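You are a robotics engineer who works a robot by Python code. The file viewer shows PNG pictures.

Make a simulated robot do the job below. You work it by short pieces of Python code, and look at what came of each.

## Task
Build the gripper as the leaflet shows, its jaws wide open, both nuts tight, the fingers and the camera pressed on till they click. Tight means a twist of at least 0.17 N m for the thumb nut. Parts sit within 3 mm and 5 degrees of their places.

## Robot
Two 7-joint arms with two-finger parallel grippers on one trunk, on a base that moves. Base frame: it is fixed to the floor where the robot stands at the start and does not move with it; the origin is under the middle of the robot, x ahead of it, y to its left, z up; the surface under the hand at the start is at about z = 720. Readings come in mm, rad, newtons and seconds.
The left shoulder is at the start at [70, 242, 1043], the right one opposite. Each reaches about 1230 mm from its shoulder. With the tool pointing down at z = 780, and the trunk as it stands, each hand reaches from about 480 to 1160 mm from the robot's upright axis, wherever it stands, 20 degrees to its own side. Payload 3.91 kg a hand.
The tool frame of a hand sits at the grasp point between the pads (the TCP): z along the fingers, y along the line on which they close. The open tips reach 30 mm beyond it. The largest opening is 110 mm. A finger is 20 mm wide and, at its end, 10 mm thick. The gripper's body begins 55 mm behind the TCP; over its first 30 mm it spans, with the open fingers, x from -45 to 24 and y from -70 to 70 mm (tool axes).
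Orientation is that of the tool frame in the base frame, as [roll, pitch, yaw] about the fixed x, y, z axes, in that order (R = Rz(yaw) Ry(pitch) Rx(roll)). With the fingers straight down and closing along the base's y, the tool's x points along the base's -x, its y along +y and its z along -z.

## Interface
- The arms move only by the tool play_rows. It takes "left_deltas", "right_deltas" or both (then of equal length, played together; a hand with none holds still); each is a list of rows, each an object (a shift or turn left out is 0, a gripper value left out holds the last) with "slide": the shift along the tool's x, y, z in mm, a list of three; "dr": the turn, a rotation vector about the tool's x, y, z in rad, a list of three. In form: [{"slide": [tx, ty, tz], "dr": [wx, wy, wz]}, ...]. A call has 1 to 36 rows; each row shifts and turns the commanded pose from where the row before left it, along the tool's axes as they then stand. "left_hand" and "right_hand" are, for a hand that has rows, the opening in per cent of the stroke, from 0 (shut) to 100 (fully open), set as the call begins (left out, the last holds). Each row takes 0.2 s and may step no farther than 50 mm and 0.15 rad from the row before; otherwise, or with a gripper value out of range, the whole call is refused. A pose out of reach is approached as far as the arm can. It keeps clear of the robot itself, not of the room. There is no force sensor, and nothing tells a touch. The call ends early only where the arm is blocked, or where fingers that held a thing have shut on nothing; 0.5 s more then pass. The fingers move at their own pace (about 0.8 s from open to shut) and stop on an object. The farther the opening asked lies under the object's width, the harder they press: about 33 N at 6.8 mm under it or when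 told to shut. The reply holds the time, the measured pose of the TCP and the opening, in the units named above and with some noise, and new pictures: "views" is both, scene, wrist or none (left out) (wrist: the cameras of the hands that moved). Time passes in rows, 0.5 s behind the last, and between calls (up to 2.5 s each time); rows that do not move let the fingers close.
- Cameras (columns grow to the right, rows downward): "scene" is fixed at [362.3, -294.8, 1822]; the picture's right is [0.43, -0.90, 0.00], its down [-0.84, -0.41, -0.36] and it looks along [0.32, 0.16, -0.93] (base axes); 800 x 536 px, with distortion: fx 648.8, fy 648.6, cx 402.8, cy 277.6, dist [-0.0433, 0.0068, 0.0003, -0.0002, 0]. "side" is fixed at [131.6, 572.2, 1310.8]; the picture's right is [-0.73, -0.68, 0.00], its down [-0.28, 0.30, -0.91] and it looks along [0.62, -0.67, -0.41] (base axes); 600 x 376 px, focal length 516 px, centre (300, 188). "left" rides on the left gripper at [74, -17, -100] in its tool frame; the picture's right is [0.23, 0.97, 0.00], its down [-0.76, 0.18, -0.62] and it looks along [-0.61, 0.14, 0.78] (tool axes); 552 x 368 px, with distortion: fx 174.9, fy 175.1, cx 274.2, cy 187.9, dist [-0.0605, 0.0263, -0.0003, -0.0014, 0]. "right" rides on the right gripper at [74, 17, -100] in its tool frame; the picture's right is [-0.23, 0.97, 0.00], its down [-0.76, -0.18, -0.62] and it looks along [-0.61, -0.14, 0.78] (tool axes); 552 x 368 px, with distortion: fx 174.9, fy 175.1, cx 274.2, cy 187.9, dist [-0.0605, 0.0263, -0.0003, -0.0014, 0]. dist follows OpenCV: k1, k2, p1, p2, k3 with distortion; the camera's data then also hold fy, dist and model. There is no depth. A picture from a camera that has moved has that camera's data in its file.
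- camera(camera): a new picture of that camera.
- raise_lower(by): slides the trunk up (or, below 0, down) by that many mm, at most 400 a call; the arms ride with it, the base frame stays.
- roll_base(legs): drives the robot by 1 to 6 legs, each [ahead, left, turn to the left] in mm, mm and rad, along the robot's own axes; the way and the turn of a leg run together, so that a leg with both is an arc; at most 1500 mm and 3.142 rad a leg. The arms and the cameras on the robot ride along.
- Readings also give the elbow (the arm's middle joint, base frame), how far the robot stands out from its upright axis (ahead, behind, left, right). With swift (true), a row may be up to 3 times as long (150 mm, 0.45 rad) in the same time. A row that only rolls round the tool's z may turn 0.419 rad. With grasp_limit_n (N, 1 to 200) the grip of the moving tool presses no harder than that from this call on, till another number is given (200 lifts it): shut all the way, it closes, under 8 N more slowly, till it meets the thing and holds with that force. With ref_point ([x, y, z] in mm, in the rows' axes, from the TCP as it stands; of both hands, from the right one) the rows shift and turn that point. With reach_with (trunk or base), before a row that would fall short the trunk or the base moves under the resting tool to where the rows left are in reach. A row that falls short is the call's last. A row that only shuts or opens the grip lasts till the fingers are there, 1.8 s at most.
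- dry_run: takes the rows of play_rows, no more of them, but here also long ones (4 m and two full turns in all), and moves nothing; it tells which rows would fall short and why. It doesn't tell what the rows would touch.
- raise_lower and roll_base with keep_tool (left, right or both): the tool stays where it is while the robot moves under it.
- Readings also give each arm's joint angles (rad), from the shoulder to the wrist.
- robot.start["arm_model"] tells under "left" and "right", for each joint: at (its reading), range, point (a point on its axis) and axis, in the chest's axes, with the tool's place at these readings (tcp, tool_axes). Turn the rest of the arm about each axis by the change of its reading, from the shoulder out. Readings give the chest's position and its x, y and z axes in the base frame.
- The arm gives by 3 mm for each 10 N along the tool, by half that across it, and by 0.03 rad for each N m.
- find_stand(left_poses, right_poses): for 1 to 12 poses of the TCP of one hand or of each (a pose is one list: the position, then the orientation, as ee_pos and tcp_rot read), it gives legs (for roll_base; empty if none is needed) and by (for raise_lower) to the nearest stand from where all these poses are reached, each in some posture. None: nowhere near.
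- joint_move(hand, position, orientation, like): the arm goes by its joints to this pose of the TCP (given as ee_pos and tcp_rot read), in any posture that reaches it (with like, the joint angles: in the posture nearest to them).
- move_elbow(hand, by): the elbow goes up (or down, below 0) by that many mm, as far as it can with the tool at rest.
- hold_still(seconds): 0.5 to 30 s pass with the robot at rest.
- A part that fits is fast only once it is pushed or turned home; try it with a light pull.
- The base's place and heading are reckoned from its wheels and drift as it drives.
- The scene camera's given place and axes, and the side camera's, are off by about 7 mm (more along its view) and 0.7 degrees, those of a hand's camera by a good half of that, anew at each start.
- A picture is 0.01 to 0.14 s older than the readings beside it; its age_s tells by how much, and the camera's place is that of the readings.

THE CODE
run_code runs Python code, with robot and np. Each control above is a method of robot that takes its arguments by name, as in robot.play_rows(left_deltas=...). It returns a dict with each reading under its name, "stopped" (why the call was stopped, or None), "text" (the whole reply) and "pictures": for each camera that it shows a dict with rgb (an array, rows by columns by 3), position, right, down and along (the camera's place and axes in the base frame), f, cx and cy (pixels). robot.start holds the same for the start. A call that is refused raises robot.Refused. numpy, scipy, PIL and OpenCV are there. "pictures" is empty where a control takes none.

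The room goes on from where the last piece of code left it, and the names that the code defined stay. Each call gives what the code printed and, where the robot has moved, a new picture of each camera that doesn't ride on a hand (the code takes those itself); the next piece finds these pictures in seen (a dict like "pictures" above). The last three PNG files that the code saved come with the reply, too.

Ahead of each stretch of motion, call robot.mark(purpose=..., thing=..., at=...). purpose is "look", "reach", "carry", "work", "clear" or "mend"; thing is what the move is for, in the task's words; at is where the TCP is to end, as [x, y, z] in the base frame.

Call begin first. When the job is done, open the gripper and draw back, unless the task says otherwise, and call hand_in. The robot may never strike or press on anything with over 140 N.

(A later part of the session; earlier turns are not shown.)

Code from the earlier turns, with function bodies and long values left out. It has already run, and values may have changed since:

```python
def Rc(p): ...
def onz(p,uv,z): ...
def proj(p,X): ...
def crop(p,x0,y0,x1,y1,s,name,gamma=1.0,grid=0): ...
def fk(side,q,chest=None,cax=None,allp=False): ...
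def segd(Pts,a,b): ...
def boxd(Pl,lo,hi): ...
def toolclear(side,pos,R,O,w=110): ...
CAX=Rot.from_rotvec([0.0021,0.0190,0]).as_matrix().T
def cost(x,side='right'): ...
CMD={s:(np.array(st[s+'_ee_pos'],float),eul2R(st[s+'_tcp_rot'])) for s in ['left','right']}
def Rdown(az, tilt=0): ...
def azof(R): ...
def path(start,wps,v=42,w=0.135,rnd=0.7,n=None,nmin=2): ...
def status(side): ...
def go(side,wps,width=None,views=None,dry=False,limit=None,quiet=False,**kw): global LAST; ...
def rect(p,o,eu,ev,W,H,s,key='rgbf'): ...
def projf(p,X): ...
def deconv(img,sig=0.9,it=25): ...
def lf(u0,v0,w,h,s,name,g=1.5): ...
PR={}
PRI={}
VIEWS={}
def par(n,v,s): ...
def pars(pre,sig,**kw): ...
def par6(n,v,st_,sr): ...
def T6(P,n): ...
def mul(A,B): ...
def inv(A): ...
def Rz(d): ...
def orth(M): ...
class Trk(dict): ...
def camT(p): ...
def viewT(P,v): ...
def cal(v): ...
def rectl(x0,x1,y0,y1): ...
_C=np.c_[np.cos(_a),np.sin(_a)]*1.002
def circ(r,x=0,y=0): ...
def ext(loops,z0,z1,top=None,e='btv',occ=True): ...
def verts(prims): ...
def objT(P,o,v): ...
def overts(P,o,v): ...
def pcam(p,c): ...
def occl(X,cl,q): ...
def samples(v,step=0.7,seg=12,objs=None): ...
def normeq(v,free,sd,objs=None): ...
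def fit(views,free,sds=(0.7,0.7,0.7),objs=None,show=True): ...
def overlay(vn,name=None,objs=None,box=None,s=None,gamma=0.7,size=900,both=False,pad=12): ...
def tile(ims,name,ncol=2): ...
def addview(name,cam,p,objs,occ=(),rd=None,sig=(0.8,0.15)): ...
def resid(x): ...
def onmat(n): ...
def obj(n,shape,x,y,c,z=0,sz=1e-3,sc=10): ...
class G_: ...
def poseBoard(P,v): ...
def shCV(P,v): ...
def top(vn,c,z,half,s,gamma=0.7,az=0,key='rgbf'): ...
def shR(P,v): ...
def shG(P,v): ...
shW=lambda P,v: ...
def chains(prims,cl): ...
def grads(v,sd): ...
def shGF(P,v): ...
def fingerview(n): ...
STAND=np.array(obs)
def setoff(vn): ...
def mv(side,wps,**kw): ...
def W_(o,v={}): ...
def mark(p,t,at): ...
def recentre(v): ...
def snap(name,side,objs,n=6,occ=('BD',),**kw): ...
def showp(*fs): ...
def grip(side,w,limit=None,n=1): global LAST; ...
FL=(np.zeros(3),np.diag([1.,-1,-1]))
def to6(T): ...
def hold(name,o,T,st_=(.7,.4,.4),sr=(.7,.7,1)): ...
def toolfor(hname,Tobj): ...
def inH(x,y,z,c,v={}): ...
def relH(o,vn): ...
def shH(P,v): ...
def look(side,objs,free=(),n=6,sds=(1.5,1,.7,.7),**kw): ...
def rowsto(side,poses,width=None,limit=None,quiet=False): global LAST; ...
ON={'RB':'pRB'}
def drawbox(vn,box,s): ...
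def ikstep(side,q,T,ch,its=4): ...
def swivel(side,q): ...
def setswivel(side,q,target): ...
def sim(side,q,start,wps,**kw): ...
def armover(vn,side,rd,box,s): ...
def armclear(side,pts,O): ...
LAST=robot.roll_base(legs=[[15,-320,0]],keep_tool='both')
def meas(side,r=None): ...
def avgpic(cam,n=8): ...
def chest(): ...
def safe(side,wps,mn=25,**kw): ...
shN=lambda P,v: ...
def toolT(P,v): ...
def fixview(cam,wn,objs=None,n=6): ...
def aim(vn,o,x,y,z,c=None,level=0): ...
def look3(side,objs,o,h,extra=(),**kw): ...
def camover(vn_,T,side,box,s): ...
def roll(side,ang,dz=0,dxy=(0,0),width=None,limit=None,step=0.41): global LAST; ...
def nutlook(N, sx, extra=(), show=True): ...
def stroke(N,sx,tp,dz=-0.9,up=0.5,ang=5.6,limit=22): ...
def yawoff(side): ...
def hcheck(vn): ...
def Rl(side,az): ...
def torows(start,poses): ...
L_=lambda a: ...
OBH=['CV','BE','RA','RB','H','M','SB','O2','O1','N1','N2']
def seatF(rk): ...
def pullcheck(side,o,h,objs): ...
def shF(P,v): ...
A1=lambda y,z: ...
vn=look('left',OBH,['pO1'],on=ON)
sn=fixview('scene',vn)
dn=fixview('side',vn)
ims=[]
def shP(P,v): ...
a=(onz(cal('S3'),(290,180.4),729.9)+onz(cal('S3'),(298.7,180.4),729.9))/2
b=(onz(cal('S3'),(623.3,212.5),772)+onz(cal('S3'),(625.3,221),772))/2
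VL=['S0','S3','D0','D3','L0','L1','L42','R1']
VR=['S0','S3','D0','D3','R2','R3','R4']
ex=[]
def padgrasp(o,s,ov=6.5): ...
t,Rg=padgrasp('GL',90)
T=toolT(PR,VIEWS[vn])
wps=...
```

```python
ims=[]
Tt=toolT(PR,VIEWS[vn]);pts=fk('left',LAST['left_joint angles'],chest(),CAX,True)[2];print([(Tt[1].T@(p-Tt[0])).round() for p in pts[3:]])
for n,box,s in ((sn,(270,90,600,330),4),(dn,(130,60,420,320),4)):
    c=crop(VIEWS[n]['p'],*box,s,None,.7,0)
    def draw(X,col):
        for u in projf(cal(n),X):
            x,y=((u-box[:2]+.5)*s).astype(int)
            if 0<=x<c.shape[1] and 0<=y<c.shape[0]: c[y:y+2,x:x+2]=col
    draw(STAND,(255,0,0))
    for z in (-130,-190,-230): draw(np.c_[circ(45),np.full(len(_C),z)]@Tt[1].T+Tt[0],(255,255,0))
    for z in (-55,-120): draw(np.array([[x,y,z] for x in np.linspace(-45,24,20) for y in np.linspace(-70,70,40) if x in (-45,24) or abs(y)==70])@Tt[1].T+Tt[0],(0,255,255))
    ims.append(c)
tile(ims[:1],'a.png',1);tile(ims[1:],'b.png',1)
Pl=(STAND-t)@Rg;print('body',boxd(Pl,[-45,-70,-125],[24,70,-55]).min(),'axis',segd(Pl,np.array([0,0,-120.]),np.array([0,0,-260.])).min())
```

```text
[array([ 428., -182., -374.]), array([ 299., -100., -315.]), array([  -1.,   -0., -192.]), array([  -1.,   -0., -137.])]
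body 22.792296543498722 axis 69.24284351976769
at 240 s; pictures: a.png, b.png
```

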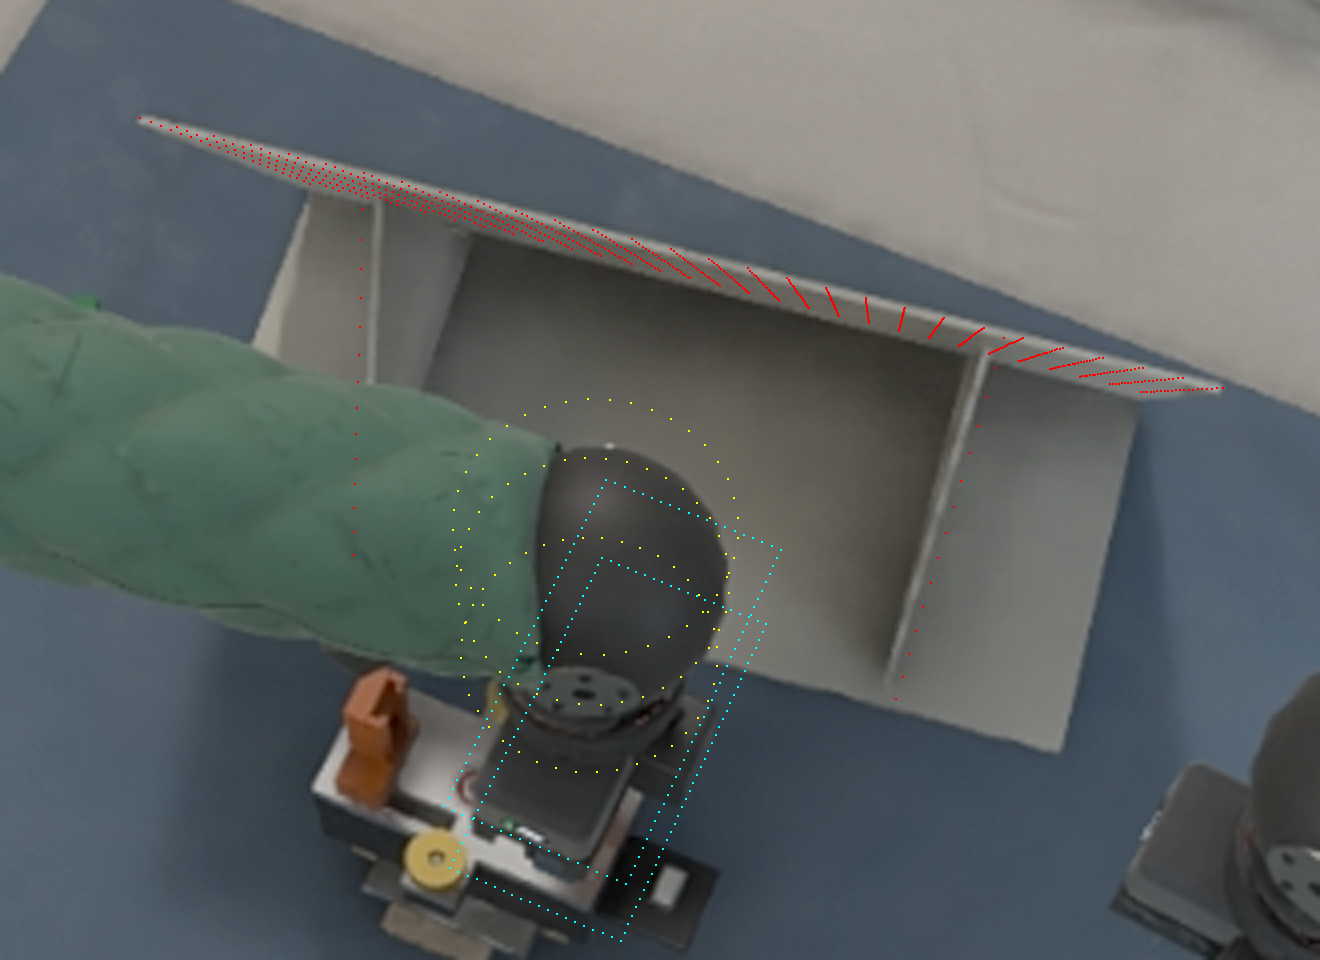

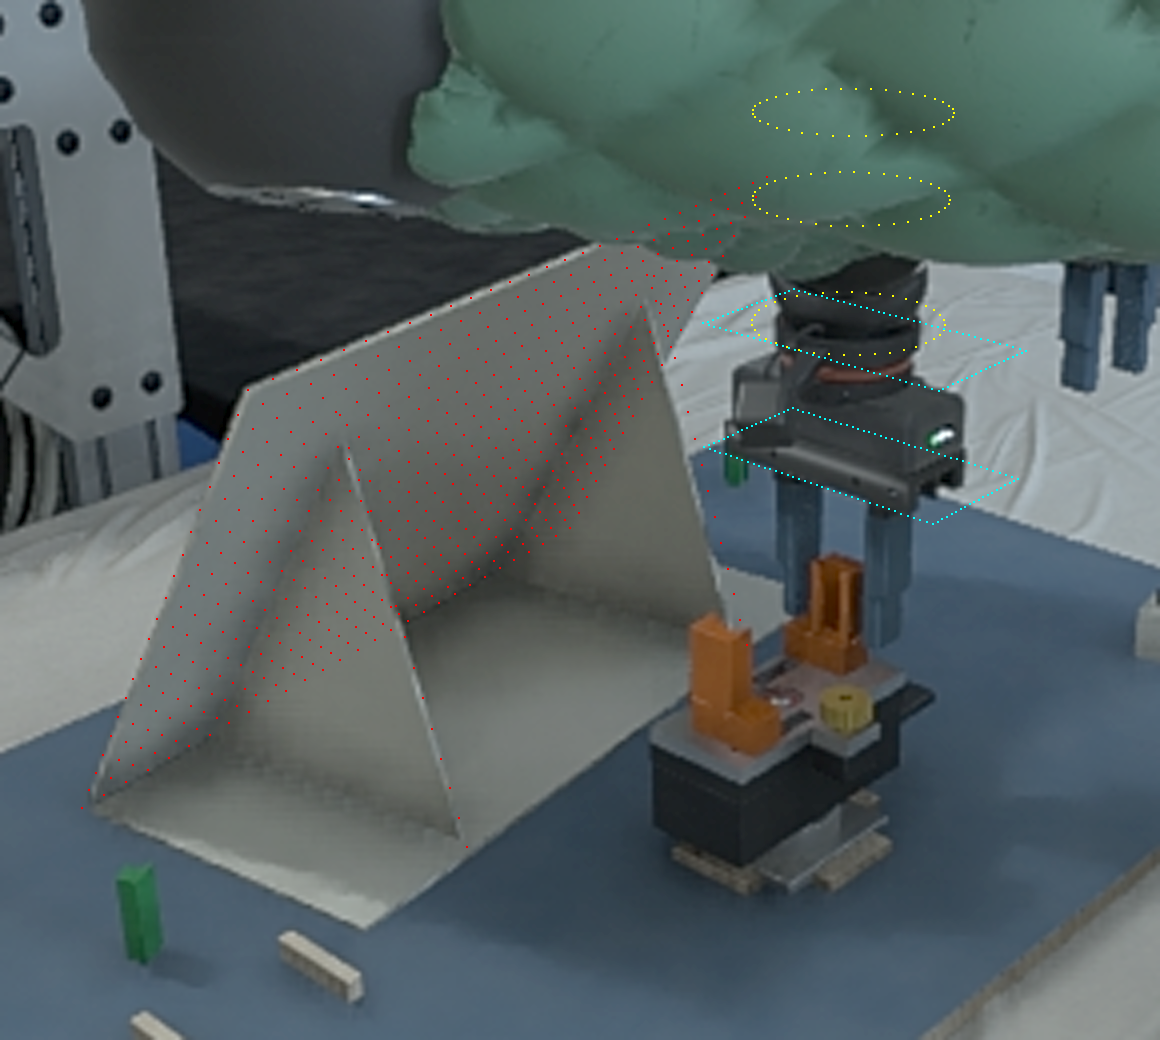

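```python
T=toolT(PR,VIEWS[vn])
wps=[(T[0]+[0,0,38],T[1]),(T[0]+[0,25,58],T[1]),(np.array([708,-20,919]),Rdown(100)),(np.array([722,125,890]),Rg),(np.array([790,183,850]),Rg),(t+[-12,8,22],Rg),(t+[0,0,16],Rg)]
safe('left',wps,mn=12)
mark('reach','left pad',t)
mv('left',wps)
OBL=['GL','W1','W2','CV','O2','O1','N1','N2','H']
vn=look('left',OBL,[],on=ON)
sn=fixview('scene',vn);dn=fixview('side',vn)
crop(VIEWS[vn]['p'],0,0,552,368,2,'b.png',.7)
tile([overlay(vn,None,['GL'],s=12,both=True)],'a.png',1)
```

```text
14 rows, clear [ 88.  17. 119.  14.] margins [1.15 1.14 0.49 0.49 1.2  0.73 2.43] q7 end -0.57
left t 244.0 pos [858.192 158.94  813.4  ] err [ 1.2 -1.7 -4.7] roterr deg [-0.08 -0.02 -0.06] az 118.2 w 40.2 q [1.674, 0.948, -2.054, 1.494, 1.656, -1.169, -0.562] elb [428.5, 345.2, 1203.4] chest [27.4, -315.3, 1182.6] stop None
L110 rms 0.107 tool [859.047 160.521 813.094] az 118.22 z [ 0.001  0.004 -1.   ] OFF [ 2.07 -0.1  -5.  ] [-0.08  0.04 -0.03]
at 244 s; pictures: scene, side, b.png, a.png
```

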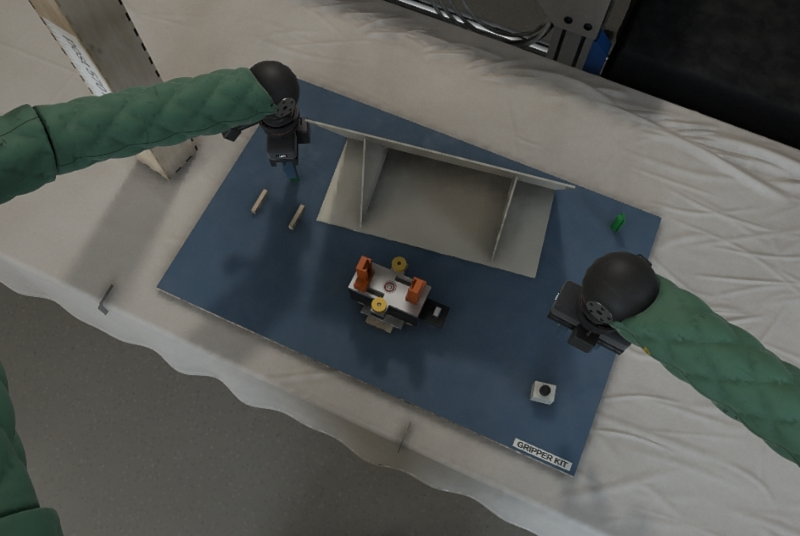

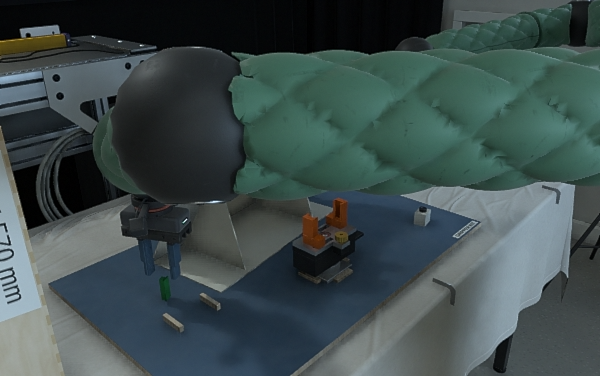

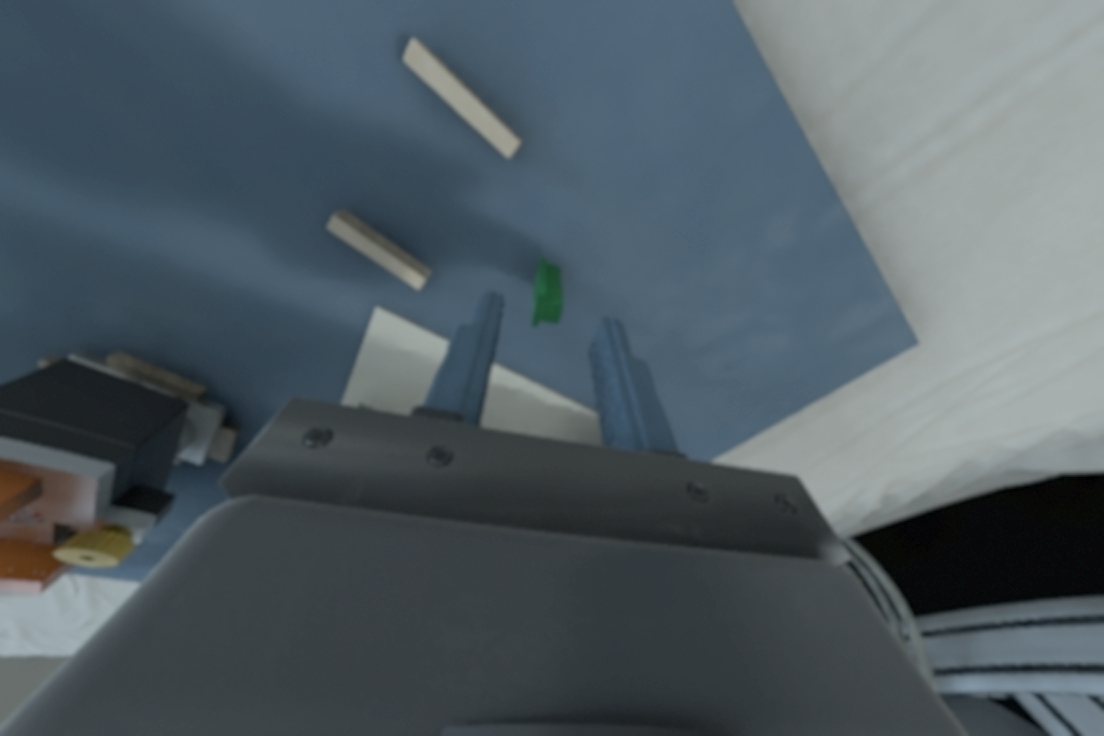

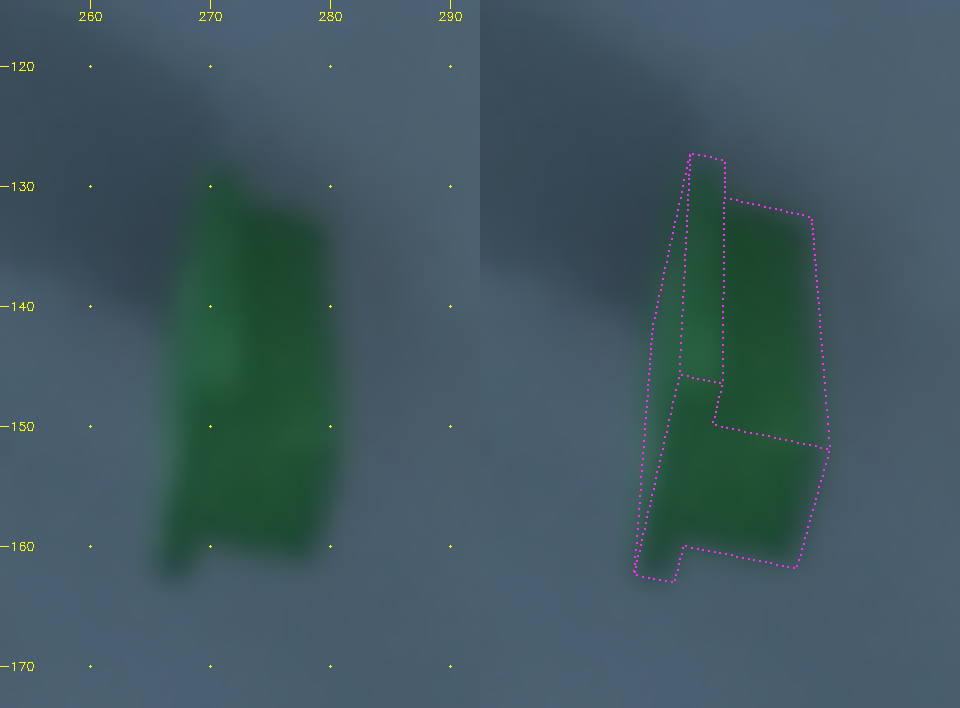

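```python
for n in (sn,dn): VIEWS[n]['objs']=OBH+['GL']
sv={k:PR[k] for k in PR if k[:4] in('pO1.','pO2.')}
fit([sn,dn],['pO1','pO2'],objs=['O1','O2']);PR.update(sv)
fit([vn,sn,dn,'S3','D3'],[vn,'GL']);setoff(vn)
t,Rg=padgrasp('GL',90,7)
mv('left',[(t+[0,0,8],Rg),(t,Rg)],width=26,v=8)
vn=look('left',OBL,[],on=ON)
print(to6(mul(inv(W_('GL')),mul(toolT(PR,VIEWS[vn]),FL))))
```

```text
rms {'L110sc': 0.102, 'L110si': 0.149} last step 0.02 pO1.b
  pO1 x=0.32(0.23) y=-44.84(0.21) z=8.60(0.24) a=-0.03(0.28) b=0.09(0.33) c=89.59(0.57)
  pO2 x=0.03(0.23) y=42.35(0.17) z=8.28(0.17) a=-0.26(0.22) b=0.02(0.29) c=-89.30(0.39)
rms {'L110': 0.107, 'L110sc': 0.107, 'L110si': 0.118, 'S3': 0.097, 'D3': 0.108} last step 0.00 GL.y
  L110 x=-0.61(0.10) y=1.26(0.06) z=-1.17(0.19) a=0.01(0.03) b=0.04(0.07) c=-0.03(0.02) w=40.20(1.00)
  GL x=852.46(0.11) y=159.05(0.09) z=0.00(0.00) a=0.00(0.00) b=-0.00(0.00) c=28.61(0.66)
tool [859.048 160.512 813.135] az 118.22 z [ 0.001  0.004 -1.   ] OFF [ 2.07 -0.11 -4.95] [-0.07  0.04 -0.03]
left t 245.1 pos [856.687 160.234 798.7  ] err [ 1.1 -1.8 -4.8] roterr deg [-0.06  0.01  0.06] az 118.7 w 26.5 q [1.653, 0.944, -2.053, 1.489, 1.651, -1.155, -0.555] elb [430.5, 342.9, 1193.5] chest [27.2, -315.2, 1182.6] stop None
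L111 rms 0.106 tool [857.267 161.189 799.474] az 118.74 z [-0.002  0.001 -1.   ] OFF [ 1.64 -0.83 -4.04] [0.01 0.16 0.09]
[ 5.248 -0.423 69.546  0.131  0.074 90.123]
at 245 s; pictures: scene, side
```

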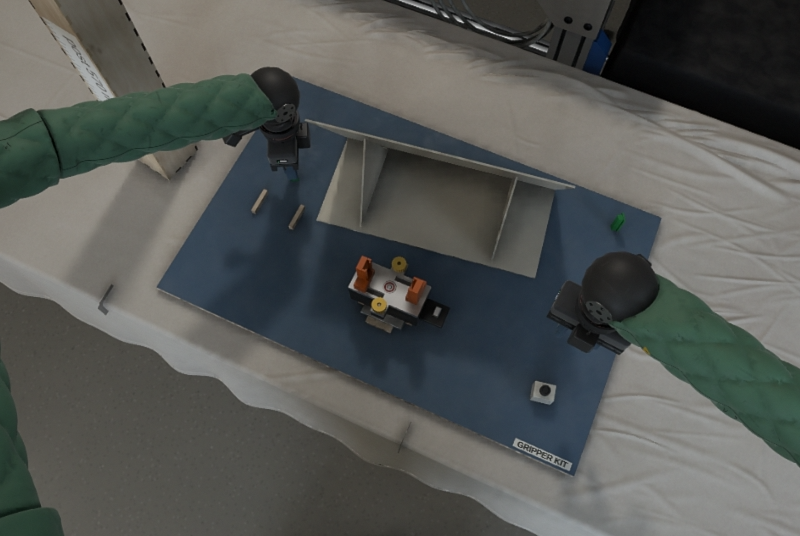

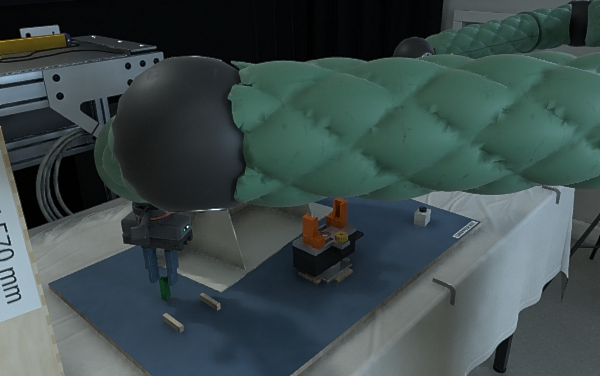

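```python
grip('left',0,limit=15)
T=toolT(PR,VIEWS[vn]);hold('hGL','GL',T,(.7,.3,.4),(1,2,.5));par('hGL.y',5.97,.3);par('hGL.c',-90,.5)
vn=look('left',OBL,['hGL'],held={'GL':'hGL'},on=ON);dn=fixview('side',vn)
fit([vn,dn],[vn,'hGL'])
tile([overlay(vn,None,['GL'],s=10,both=True),overlay(dn,None,['GL'],s=10,both=True)],'a.png',1)
```

```text
left t 246.5 pos [857.188 160.036 800.   ] err [ 1.6 -2.  -3.5] roterr deg [-0.25  0.24  0.06] az 118.7 w 11.1 q [1.651, 0.944, -2.047, 1.484, 1.658, -1.159, -0.562] elb [432.7, 346.1, 1192.3] chest [27.1, -315.2, 1182.6] stop None
hGL [  0.275   5.158 -69.554  -0.073   0.131 -90.123]
L112 rms 0.105 tool [857.707 161.472 799.939] az 118.73 z [-0.005 -0.004 -1.   ] OFF [ 2.08 -0.54 -3.58] [-0.28  0.3   0.08]
  hGL x=0.84(0.25) y=5.34(0.16) z=-69.52(0.38) a=-0.33(0.41) b=-0.05(0.36) c=-89.83(0.47)
   GL in housing frame [150.25 270.79 -70.25   0.01  -0.    28.28]
rms {'L112': 0.105, 'L112si': 0.117} last step 0.00 hGL.b
  L112 x=0.42(0.10) y=0.68(0.06) z=-2.48(0.18) a=0.08(0.03) b=0.06(0.07) c=-0.16(0.02) w=11.10(1.00)
  hGL x=0.90(0.23) y=5.30(0.15) z=-69.35(0.32) a=-0.55(0.38) b=-0.02(0.33) c=-89.85(0.46)
at 247 s; pictures: scene, side, a.png
```

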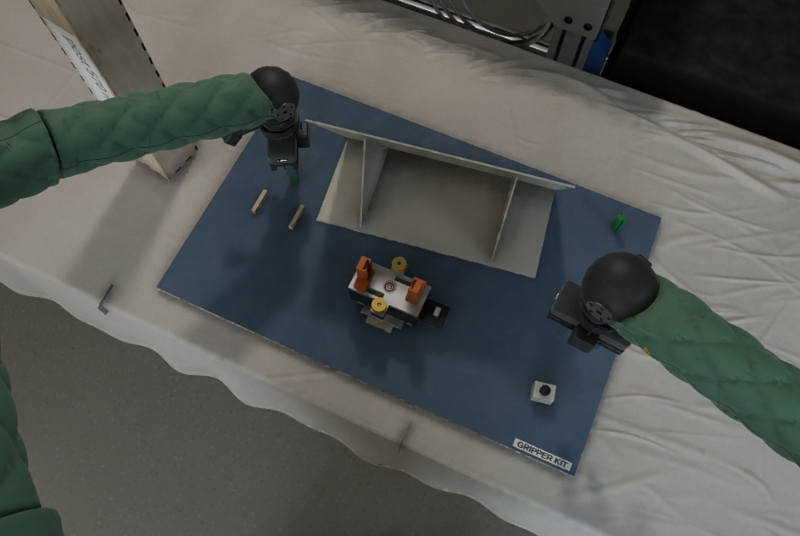

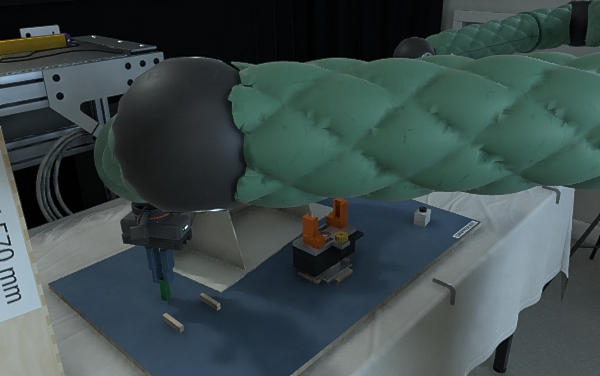

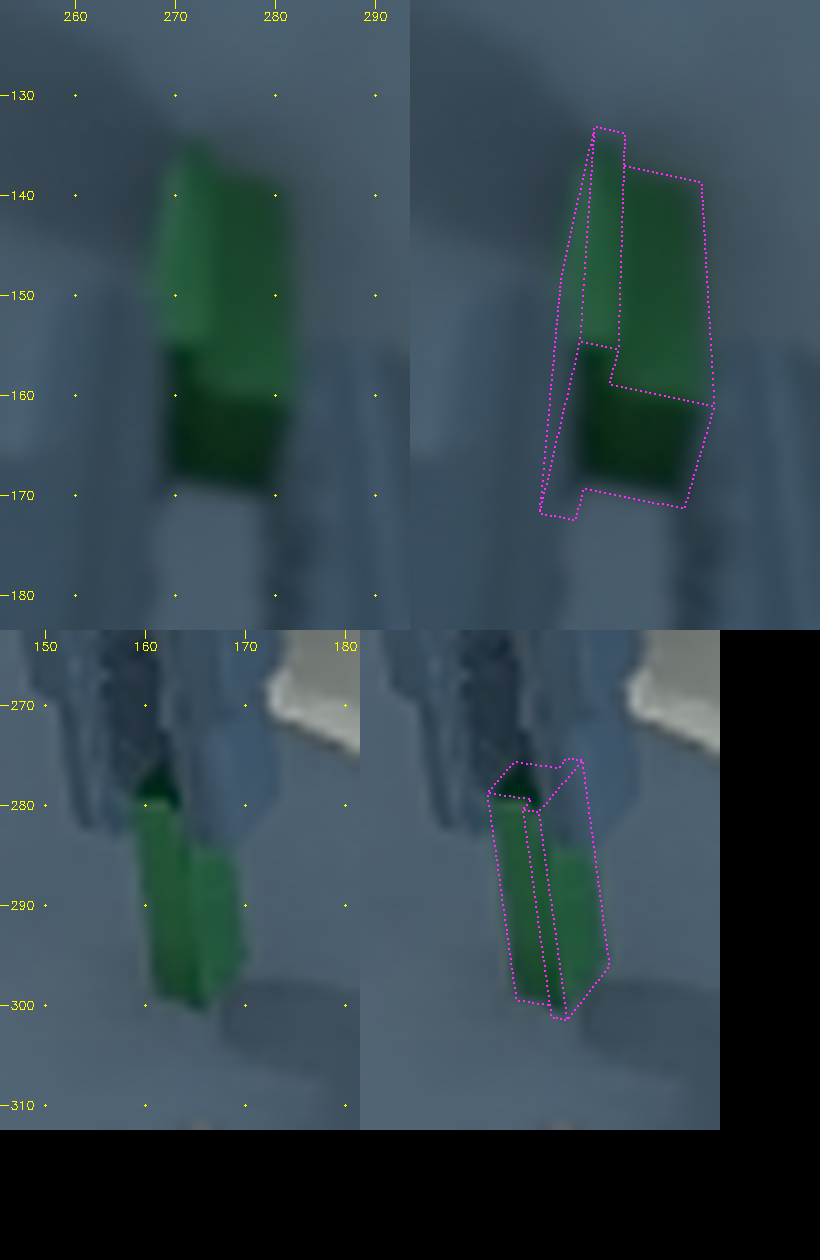

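```python
def padH(f,z):
    x=to6(mul(T6(PR,'p'+f),(np.array([0.58,0,z]),np.eye(3))));return x[0],x[1],x[2],x[5]
def relF(o,f,vn): v=VIEWS[vn];return to6(mul(inv(W_(f,v)),W_(o,v)))-[0.58,0,55.7,0,0,0]
setoff(vn);T=toolT(PR,VIEWS[vn])
Tt=toolfor('hGL',inH(*padH('O2',55.7+6)));print(Tt[0],azof(Tt[1]))
wps=[(T[0]+[-6,8,18],T[1]),(np.array([790,185,865]),Rdown(112)),(np.array([715,125,945]),Rdown(85)),(np.array([702,-20,955]),Rdown(28)),(Tt[0]+[0,0,8],Rdown(4)),(Tt[0],Tt[1])]
safe('left',wps,mn=12)
mark('carry','left pad',Tt[0])
mv('left',wps)
OBP=OBH+['GL']
vn=look3('left',OBP,'GL','hGL',['pO2']);print('in slot frame',relF('GL','O2',vn))
tile([overlay(vn,None,['GL','O2'],s=10,both=True)],'a.png',1);tile([overlay(vn+'si',None,['GL','O2'],s=10,both=True)],'b.png',1);tile([overlay(vn+'sc',None,['GL','O2'],s=10,both=True)],'c.png',1)
```

```text
tool [857.702 161.478 800.021] az 118.73 z [-0.004 -0.003 -1.   ] OFF [ 2.08 -0.54 -3.5 ] [-0.27  0.28  0.09]
[703.738 -77.113 940.354] 0.9934571960737086
19 rows, clear [ 87.  21. 114.  21.] margins [1.09 1.3  0.51 0.47 1.2  0.65 0.98] q7 end -2.02
left t 250.8 pos [702.698 -77.359 940.   ] err [ 1.  -0.8 -3.9] roterr deg [-0.38  0.15 -0.29] az 0.6 w 11.1 q [1.826, 0.902, -1.979, 2.044, 1.602, -1.319, -2.026] elb [441.8, 329.7, 1261.0] chest [27.4, -315.2, 1186.2] stop None
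L113 rms 0.096 tool [703.073 -75.954 942.153] az 0.71 z [ 0.002  0.006 -1.   ] OFF [ 1.41  0.62 -1.7 ] [-0.48  0.16 -0.2 ]
  hGL x=0.63(0.50) y=6.00(0.19) z=-69.64(0.39) a=0.57(0.53) b=0.31(0.68) c=-89.91(0.48)
   GL in housing frame [ -0.78  43.47  71.85   0.91   0.21 -89.82]
   with fixed cameras [ -0.66  43.5   71.95   0.88   0.13 -89.77]
  hGL x=0.76(0.30) y=5.99(0.17) z=-69.54(0.28) a=0.55(0.49) b=0.23(0.51) c=-89.86(0.48)
  pO2 x=-0.07(0.18) y=42.45(0.14) z=8.29(0.18) a=-0.18(0.22) b=-0.20(0.27) c=-89.01(0.34)
tool [703.066 -75.924 942.158] az 0.71 z [ 0.002  0.006 -1.   ] OFF [ 1.41  0.65 -1.69] [-0.48  0.16 -0.2 ]
in slot frame [-1.435 -0.355  7.972 -0.311  1.071 -0.756]
at 251 s; pictures: scene, side, a.png, b.png, c.png
```

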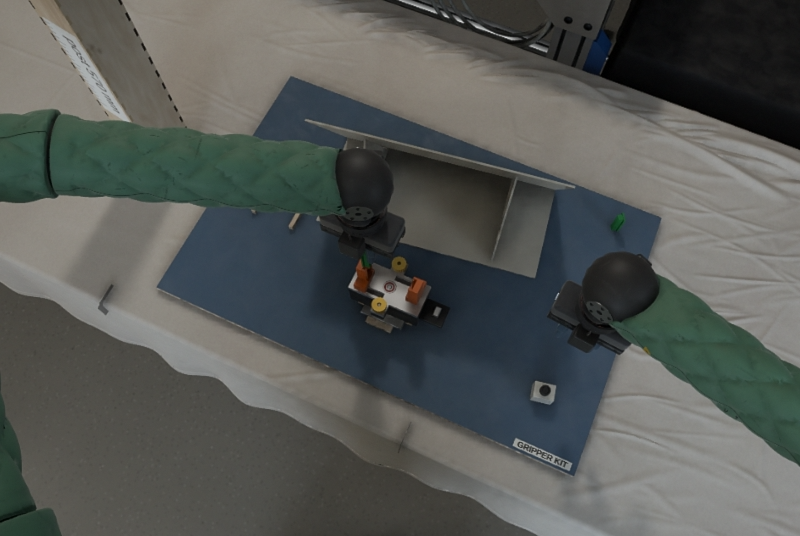

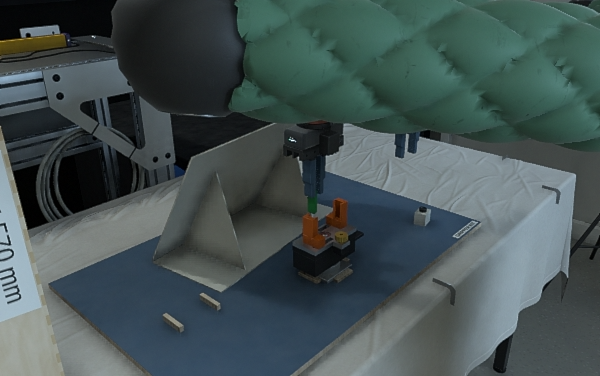

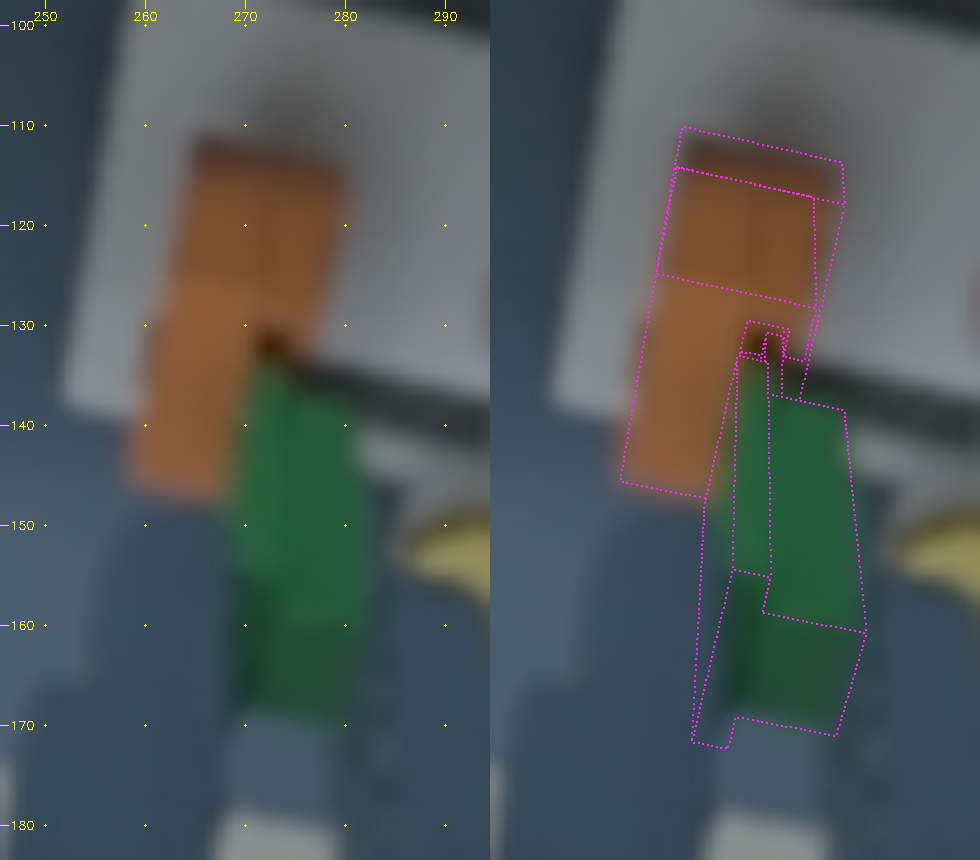

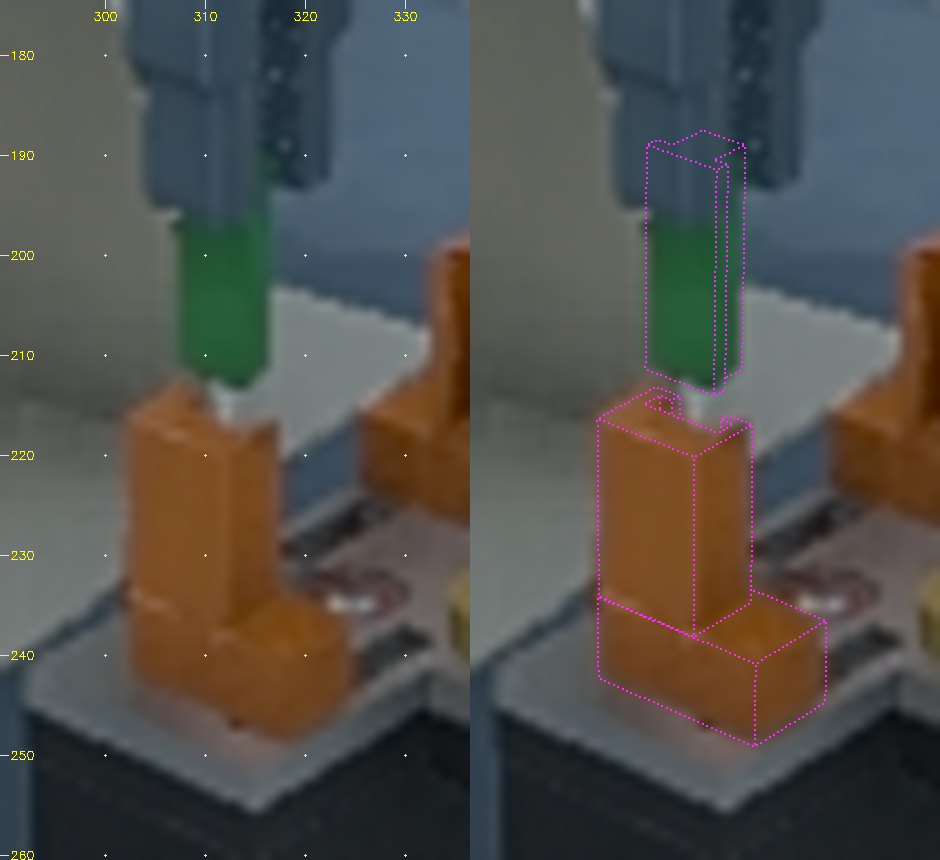

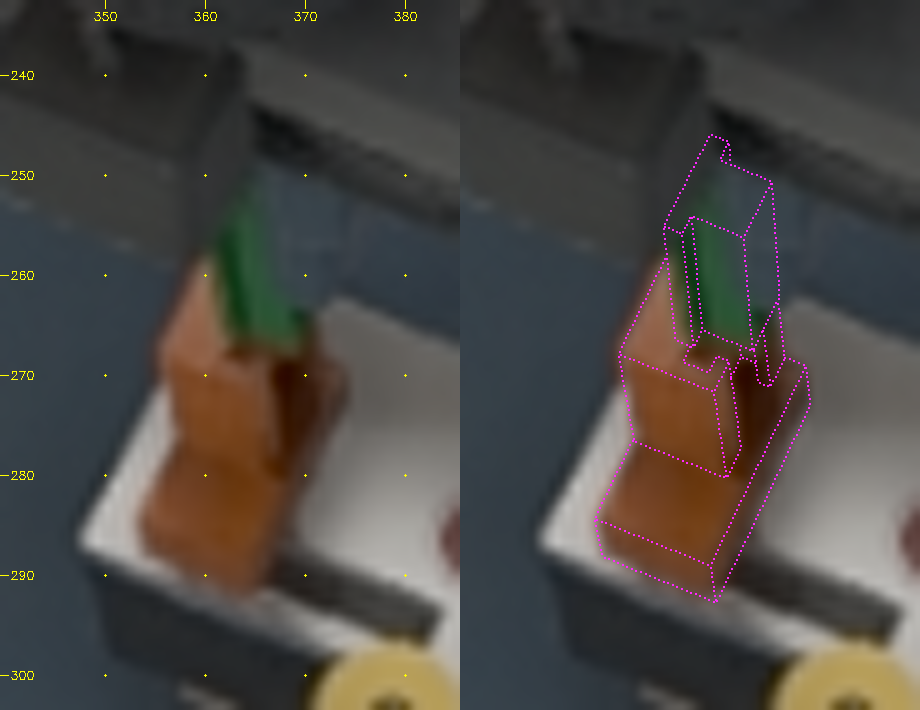

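```python
snap(vn+'b','left',OBP,n=16,held={'GL':'hGL'},on=ON);vb=vn+'b'
for k in 'xyzabc': PR[vb+'.'+k]=PR[vn+'.'+k]
fit([vb],[vb],show=False)
ims=[crop(255*(VIEWS[n]['p']['rgbf']/255)**.6,258,122,290,162,18,None,1,5) for n in ('L112',vb)]
tile(ims,'a.png')
for n in ('L112',vb):
    im=VIEWS[n]['p']['rgbf']
    for r in (137,141,145): print(n,r,'G',im[r,265:286,1].round().astype(int).tolist(),'\n         R',im[r,265:286,0].round().astype(int).tolist())
print(PRI['hGL.y'],PRI['hGL.a'])
```

```text
L112 137 G [37, 37, 36, 37, 41, 46, 46, 43, 42, 42, 43, 42, 44, 45, 46, 47, 48, 49, 50, 52, 54] 
         R [25, 25, 24, 22, 22, 22, 18, 14, 14, 18, 22, 24, 27, 29, 31, 32, 34, 36, 36, 38, 40]
L112 141 G [35, 35, 35, 39, 51, 59, 56, 51, 48, 43, 39, 38, 38, 38, 37, 37, 40, 44, 47, 48, 50] 
         R [23, 23, 20, 19, 22, 23, 18, 13, 13, 11, 9, 9, 10, 10, 10, 13, 19, 27, 33, 35, 36]
L112 145 G [40, 39, 40, 48, 58, 60, 57, 54, 51, 45, 41, 40, 40, 40, 39, 38, 39, 42, 46, 47, 48] 
         R [27, 24, 22, 22, 22, 20, 16, 14, 13, 11, 10, 10, 10, 11, 11, 13, 17, 24, 31, 34, 35]
L113b 137 G [55, 53, 53, 53, 53, 53, 53, 54, 51, 44, 37, 35, 33, 31, 30, 28, 25, 25, 27, 29, 32] 
         R [100, 97, 95, 90, 78, 58, 39, 26, 21, 19, 17, 17, 16, 15, 16, 17, 17, 20, 23, 25, 27]
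L113b 141 G [55, 54, 53, 52, 51, 54, 58, 60, 58, 55, 55, 56, 56, 56, 55, 55, 59, 65, 67, 64, 58] 
         R [100, 97, 91, 77, 57, 39, 26, 19, 15, 13, 13, 14, 14, 14, 16, 21, 34, 48, 56, 56, 52]
L113b 145 G [59, 59, 59, 59, 59, 60, 61, 61, 60, 58, 57, 57, 57, 57, 57, 56, 56, 58, 62, 67, 71] 
         R [100, 98, 89, 73, 52, 32, 21, 17, 15, 14, 13, 14, 13, 14, 15, 18, 24, 35, 47, 56, 62]
(5.97, 0.3) (-0.07341686449765794, 1.0)
at 251 s; pictures: a.png
```

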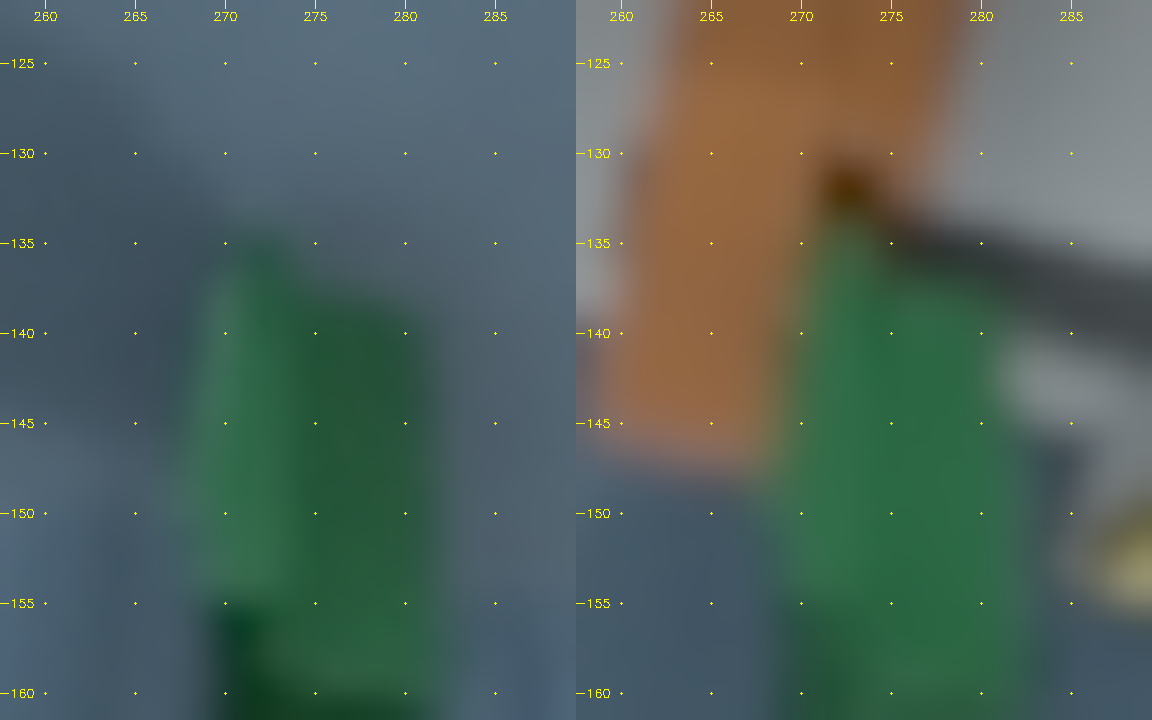

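```python
par('hGL.a',0,.25);par6('pO2',[0,42.3,8.5,0,0,-89.5],[.3,1,.2],[.2,.2,.3])
fit(['L112','L112si',vb,vn+'sc',vn+'si',vn],['L112',vb,vn,'hGL','pO2']);print(relF('GL','O2',vn),relF('GL','O2',vb))
for k in 'xyzabc': par('hGL.'+k,PR['hGL.'+k],dict(x=.3,y=.15,z=.3,a=.2,b=.5,c=.3)[k])
def aimP(vn,o,f,dz,dx=0,dy=0,level=.7):
    x=to6(mul(T6(PR,'p'+f),(np.array([0.58+dx,dy,55.7+dz]),np.eye(3))));return aim(vn,o,x[0],x[1],x[2],x[5],level)
rowsto('left',[aimP(vn,'GL','O2',4),aimP(vn,'GL','O2',1.5)])
vn=look3('left',OBP,'GL','hGL',['pO2'],n=12);print('in slot frame',relF('GL','O2',vn))
tile([overlay(vn,None,['GL','O2'],box=(255,115,290,165),s=16,both=True)],'a.png',1)
```

```text
rms {'L112': 0.106, 'L112si': 0.117, 'L113b': 0.095, 'L113sc': 0.109, 'L113si': 0.118, 'L113': 0.096} last step 0.08 hGL.y
  L112 x=0.42(0.10) y=0.69(0.06) z=-2.44(0.17) a=0.08(0.03) b=0.04(0.07) c=-0.16(0.02) w=11.10(1.00)
  L113b x=-0.02(0.08) y=0.64(0.07) z=-1.15(0.04) a=-0.10(0.01) b=0.11(0.02) c=0.04(0.01) w=11.10(1.00)
  L113 x=-0.01(0.08) y=0.65(0.06) z=-1.15(0.04) a=-0.10(0.01) b=0.11(0.02) c=0.04(0.01) w=11.10(1.00)
  hGL x=0.96(0.17) y=5.54(0.10) z=-69.42(0.23) a=-0.06(0.20) b=-0.07(0.26) c=-89.71(0.43)
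  pO2 x=-0.11(0.10) y=42.50(0.10) z=8.34(0.10) a=-0.20(0.13) b=-0.11(0.14) c=-89.14(0.22)
[-0.909 -0.216  8.023  0.065  0.478 -0.482] [-0.899 -0.222  8.024  0.067  0.479 -0.481]
left t 251.5 pos [702.001 -77.962 934.2  ] err [-0.1 -0.7 -3.2] roterr deg [-0.19  0.02 -0.2 ] az 1.2 w 11.1 q [1.815, 0.899, -1.979, 2.042, 1.595, -1.312, -2.016] elb [443.6, 330.4, 1259.6] chest [27.5, -315.4, 1186.1] stop None
L114 rms 0.098 tool [703.828 -76.982 935.728] az 1.03 z [ 0.001  0.006 -1.   ] OFF [ 1.72  0.29 -1.62] [-0.27  0.08 -0.36]
  hGL x=0.96(0.25) y=5.55(0.13) z=-69.45(0.28) a=-0.05(0.19) b=-0.01(0.35) c=-89.69(0.30)
   GL in housing frame [  0.2   42.01  65.61   0.31  -0.06 -89.27]
   with fixed cameras [  0.17  42.    65.58   0.33  -0.1  -89.25]
  hGL x=0.93(0.21) y=5.53(0.13) z=-69.48(0.26) a=-0.03(0.19) b=-0.05(0.34) c=-89.66(0.30)
  pO2 x=-0.16(0.13) y=42.54(0.11) z=8.36(0.15) a=-0.17(0.15) b=-0.09(0.17) c=-89.23(0.23)
tool [703.818 -76.983 935.728] az 1.04 z [ 0.001  0.006 -1.   ] OFF [ 1.71  0.29 -1.62] [-0.27  0.08 -0.35]
in slot frame [ 0.134  0.408  1.521  0.02   0.495 -0.024]
at 252 s; pictures: scene, side, a.png
```

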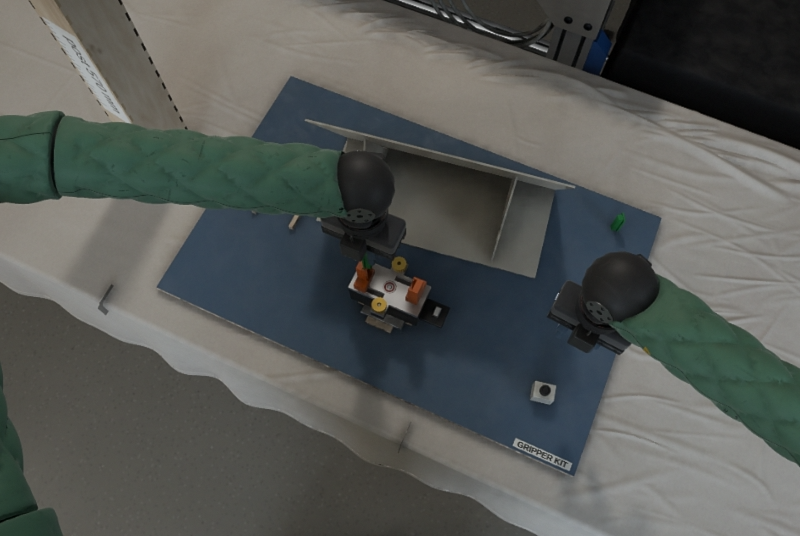

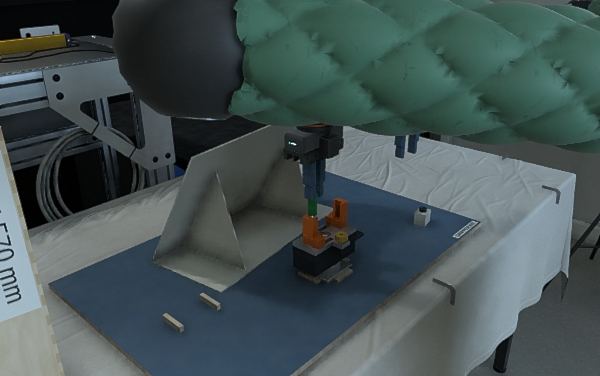

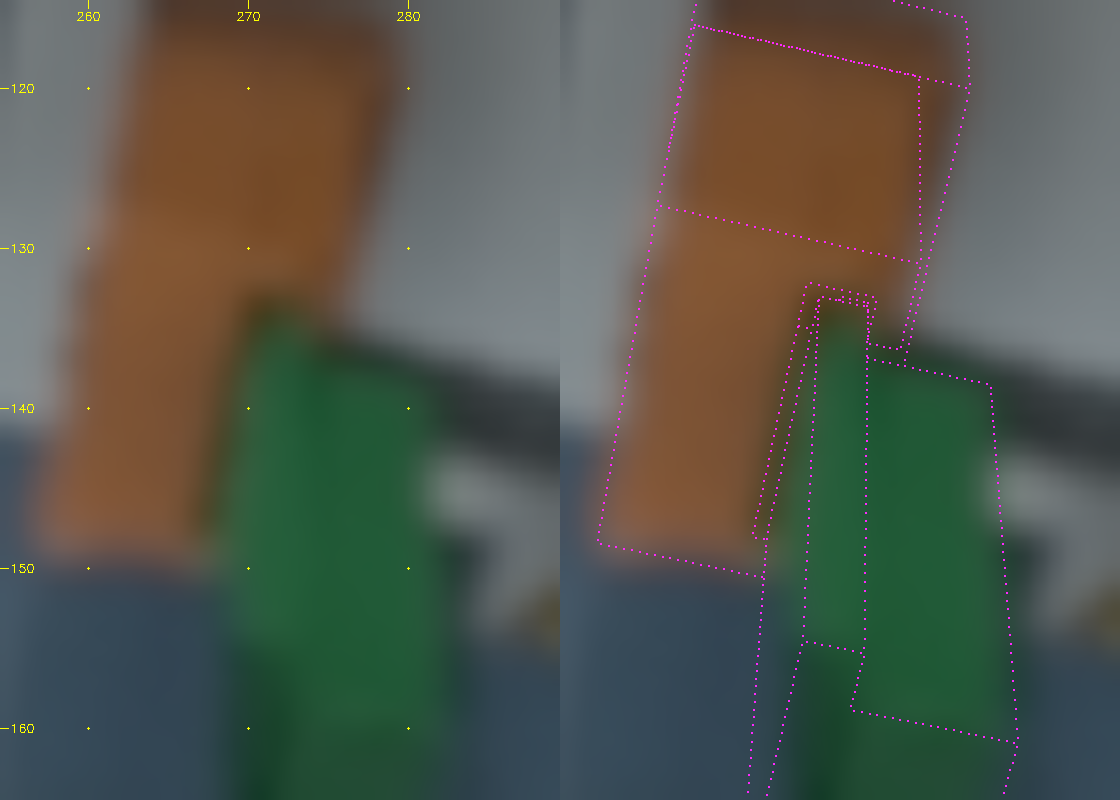

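```python
mark('work','left pad',toolT(PR,VIEWS[vn])[0]+[0,0,-39.5])
rowsto('left',[aimP(vn,'GL','O2',z,level=.5) for z in (0.5,-1,-3)])
par('hGL.z',PR['hGL.z'],1);par('hGL.b',0,2);par('hGL.x',PR['hGL.x'],1)
vn=look3('left',OBP,'GL','hGL',['pO2'],n=10);print('in slot frame',relF('GL','O2',vn))
tile([overlay(vn,None,['GL','O2'],box=(255,115,290,165),s=16,both=True)],'a.png',1);tile([overlay(vn+'si',None,['GL','O2'],s=10,both=True)],'b.png',1)
```

```text
left t 252.6 pos [702.8   -77.859 930.1  ] err [ 1.  -0.9 -2.7] roterr deg [-0.03 -0.03 -0.22] az 1.2 w 11.1 q [1.808, 0.897, -1.981, 2.039, 1.59, -1.307, -2.016] elb [441.9, 330.9, 1259.0] chest [27.4, -315.4, 1186.2] stop None
L115 rms 0.099 tool [703.797 -76.335 931.306] az 1.06 z [ 0.001  0.006 -1.   ] OFF [ 2.03  0.63 -1.54] [-0.11  0.02 -0.36]
  hGL x=1.17(0.66) y=5.55(0.13) z=-69.82(0.86) a=-0.06(0.19) b=-0.44(0.87) c=-89.68(0.30)
   GL in housing frame [  0.41  42.67  60.82   0.3   -0.51 -89.25]
   with fixed cameras [  0.6   42.72  61.21   0.27  -0.38 -89.24]
  hGL x=1.35(0.31) y=5.60(0.12) z=-69.44(0.65) a=-0.09(0.18) b=-0.32(0.70) c=-89.68(0.30)
  pO2 x=-0.05(0.13) y=42.50(0.11) z=8.35(0.14) a=-0.19(0.15) b=-0.08(0.17) c=-89.15(0.24)
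tool [703.815 -76.33  931.306] az 1.06 z [ 0.001  0.006 -1.   ] OFF [ 2.05  0.63 -1.54] [-0.11  0.02 -0.36]
in slot frame [-0.61   0.725 -2.849  0.303  0.455 -0.089]
at 253 s; pictures: scene, side, a.png, b.png
```

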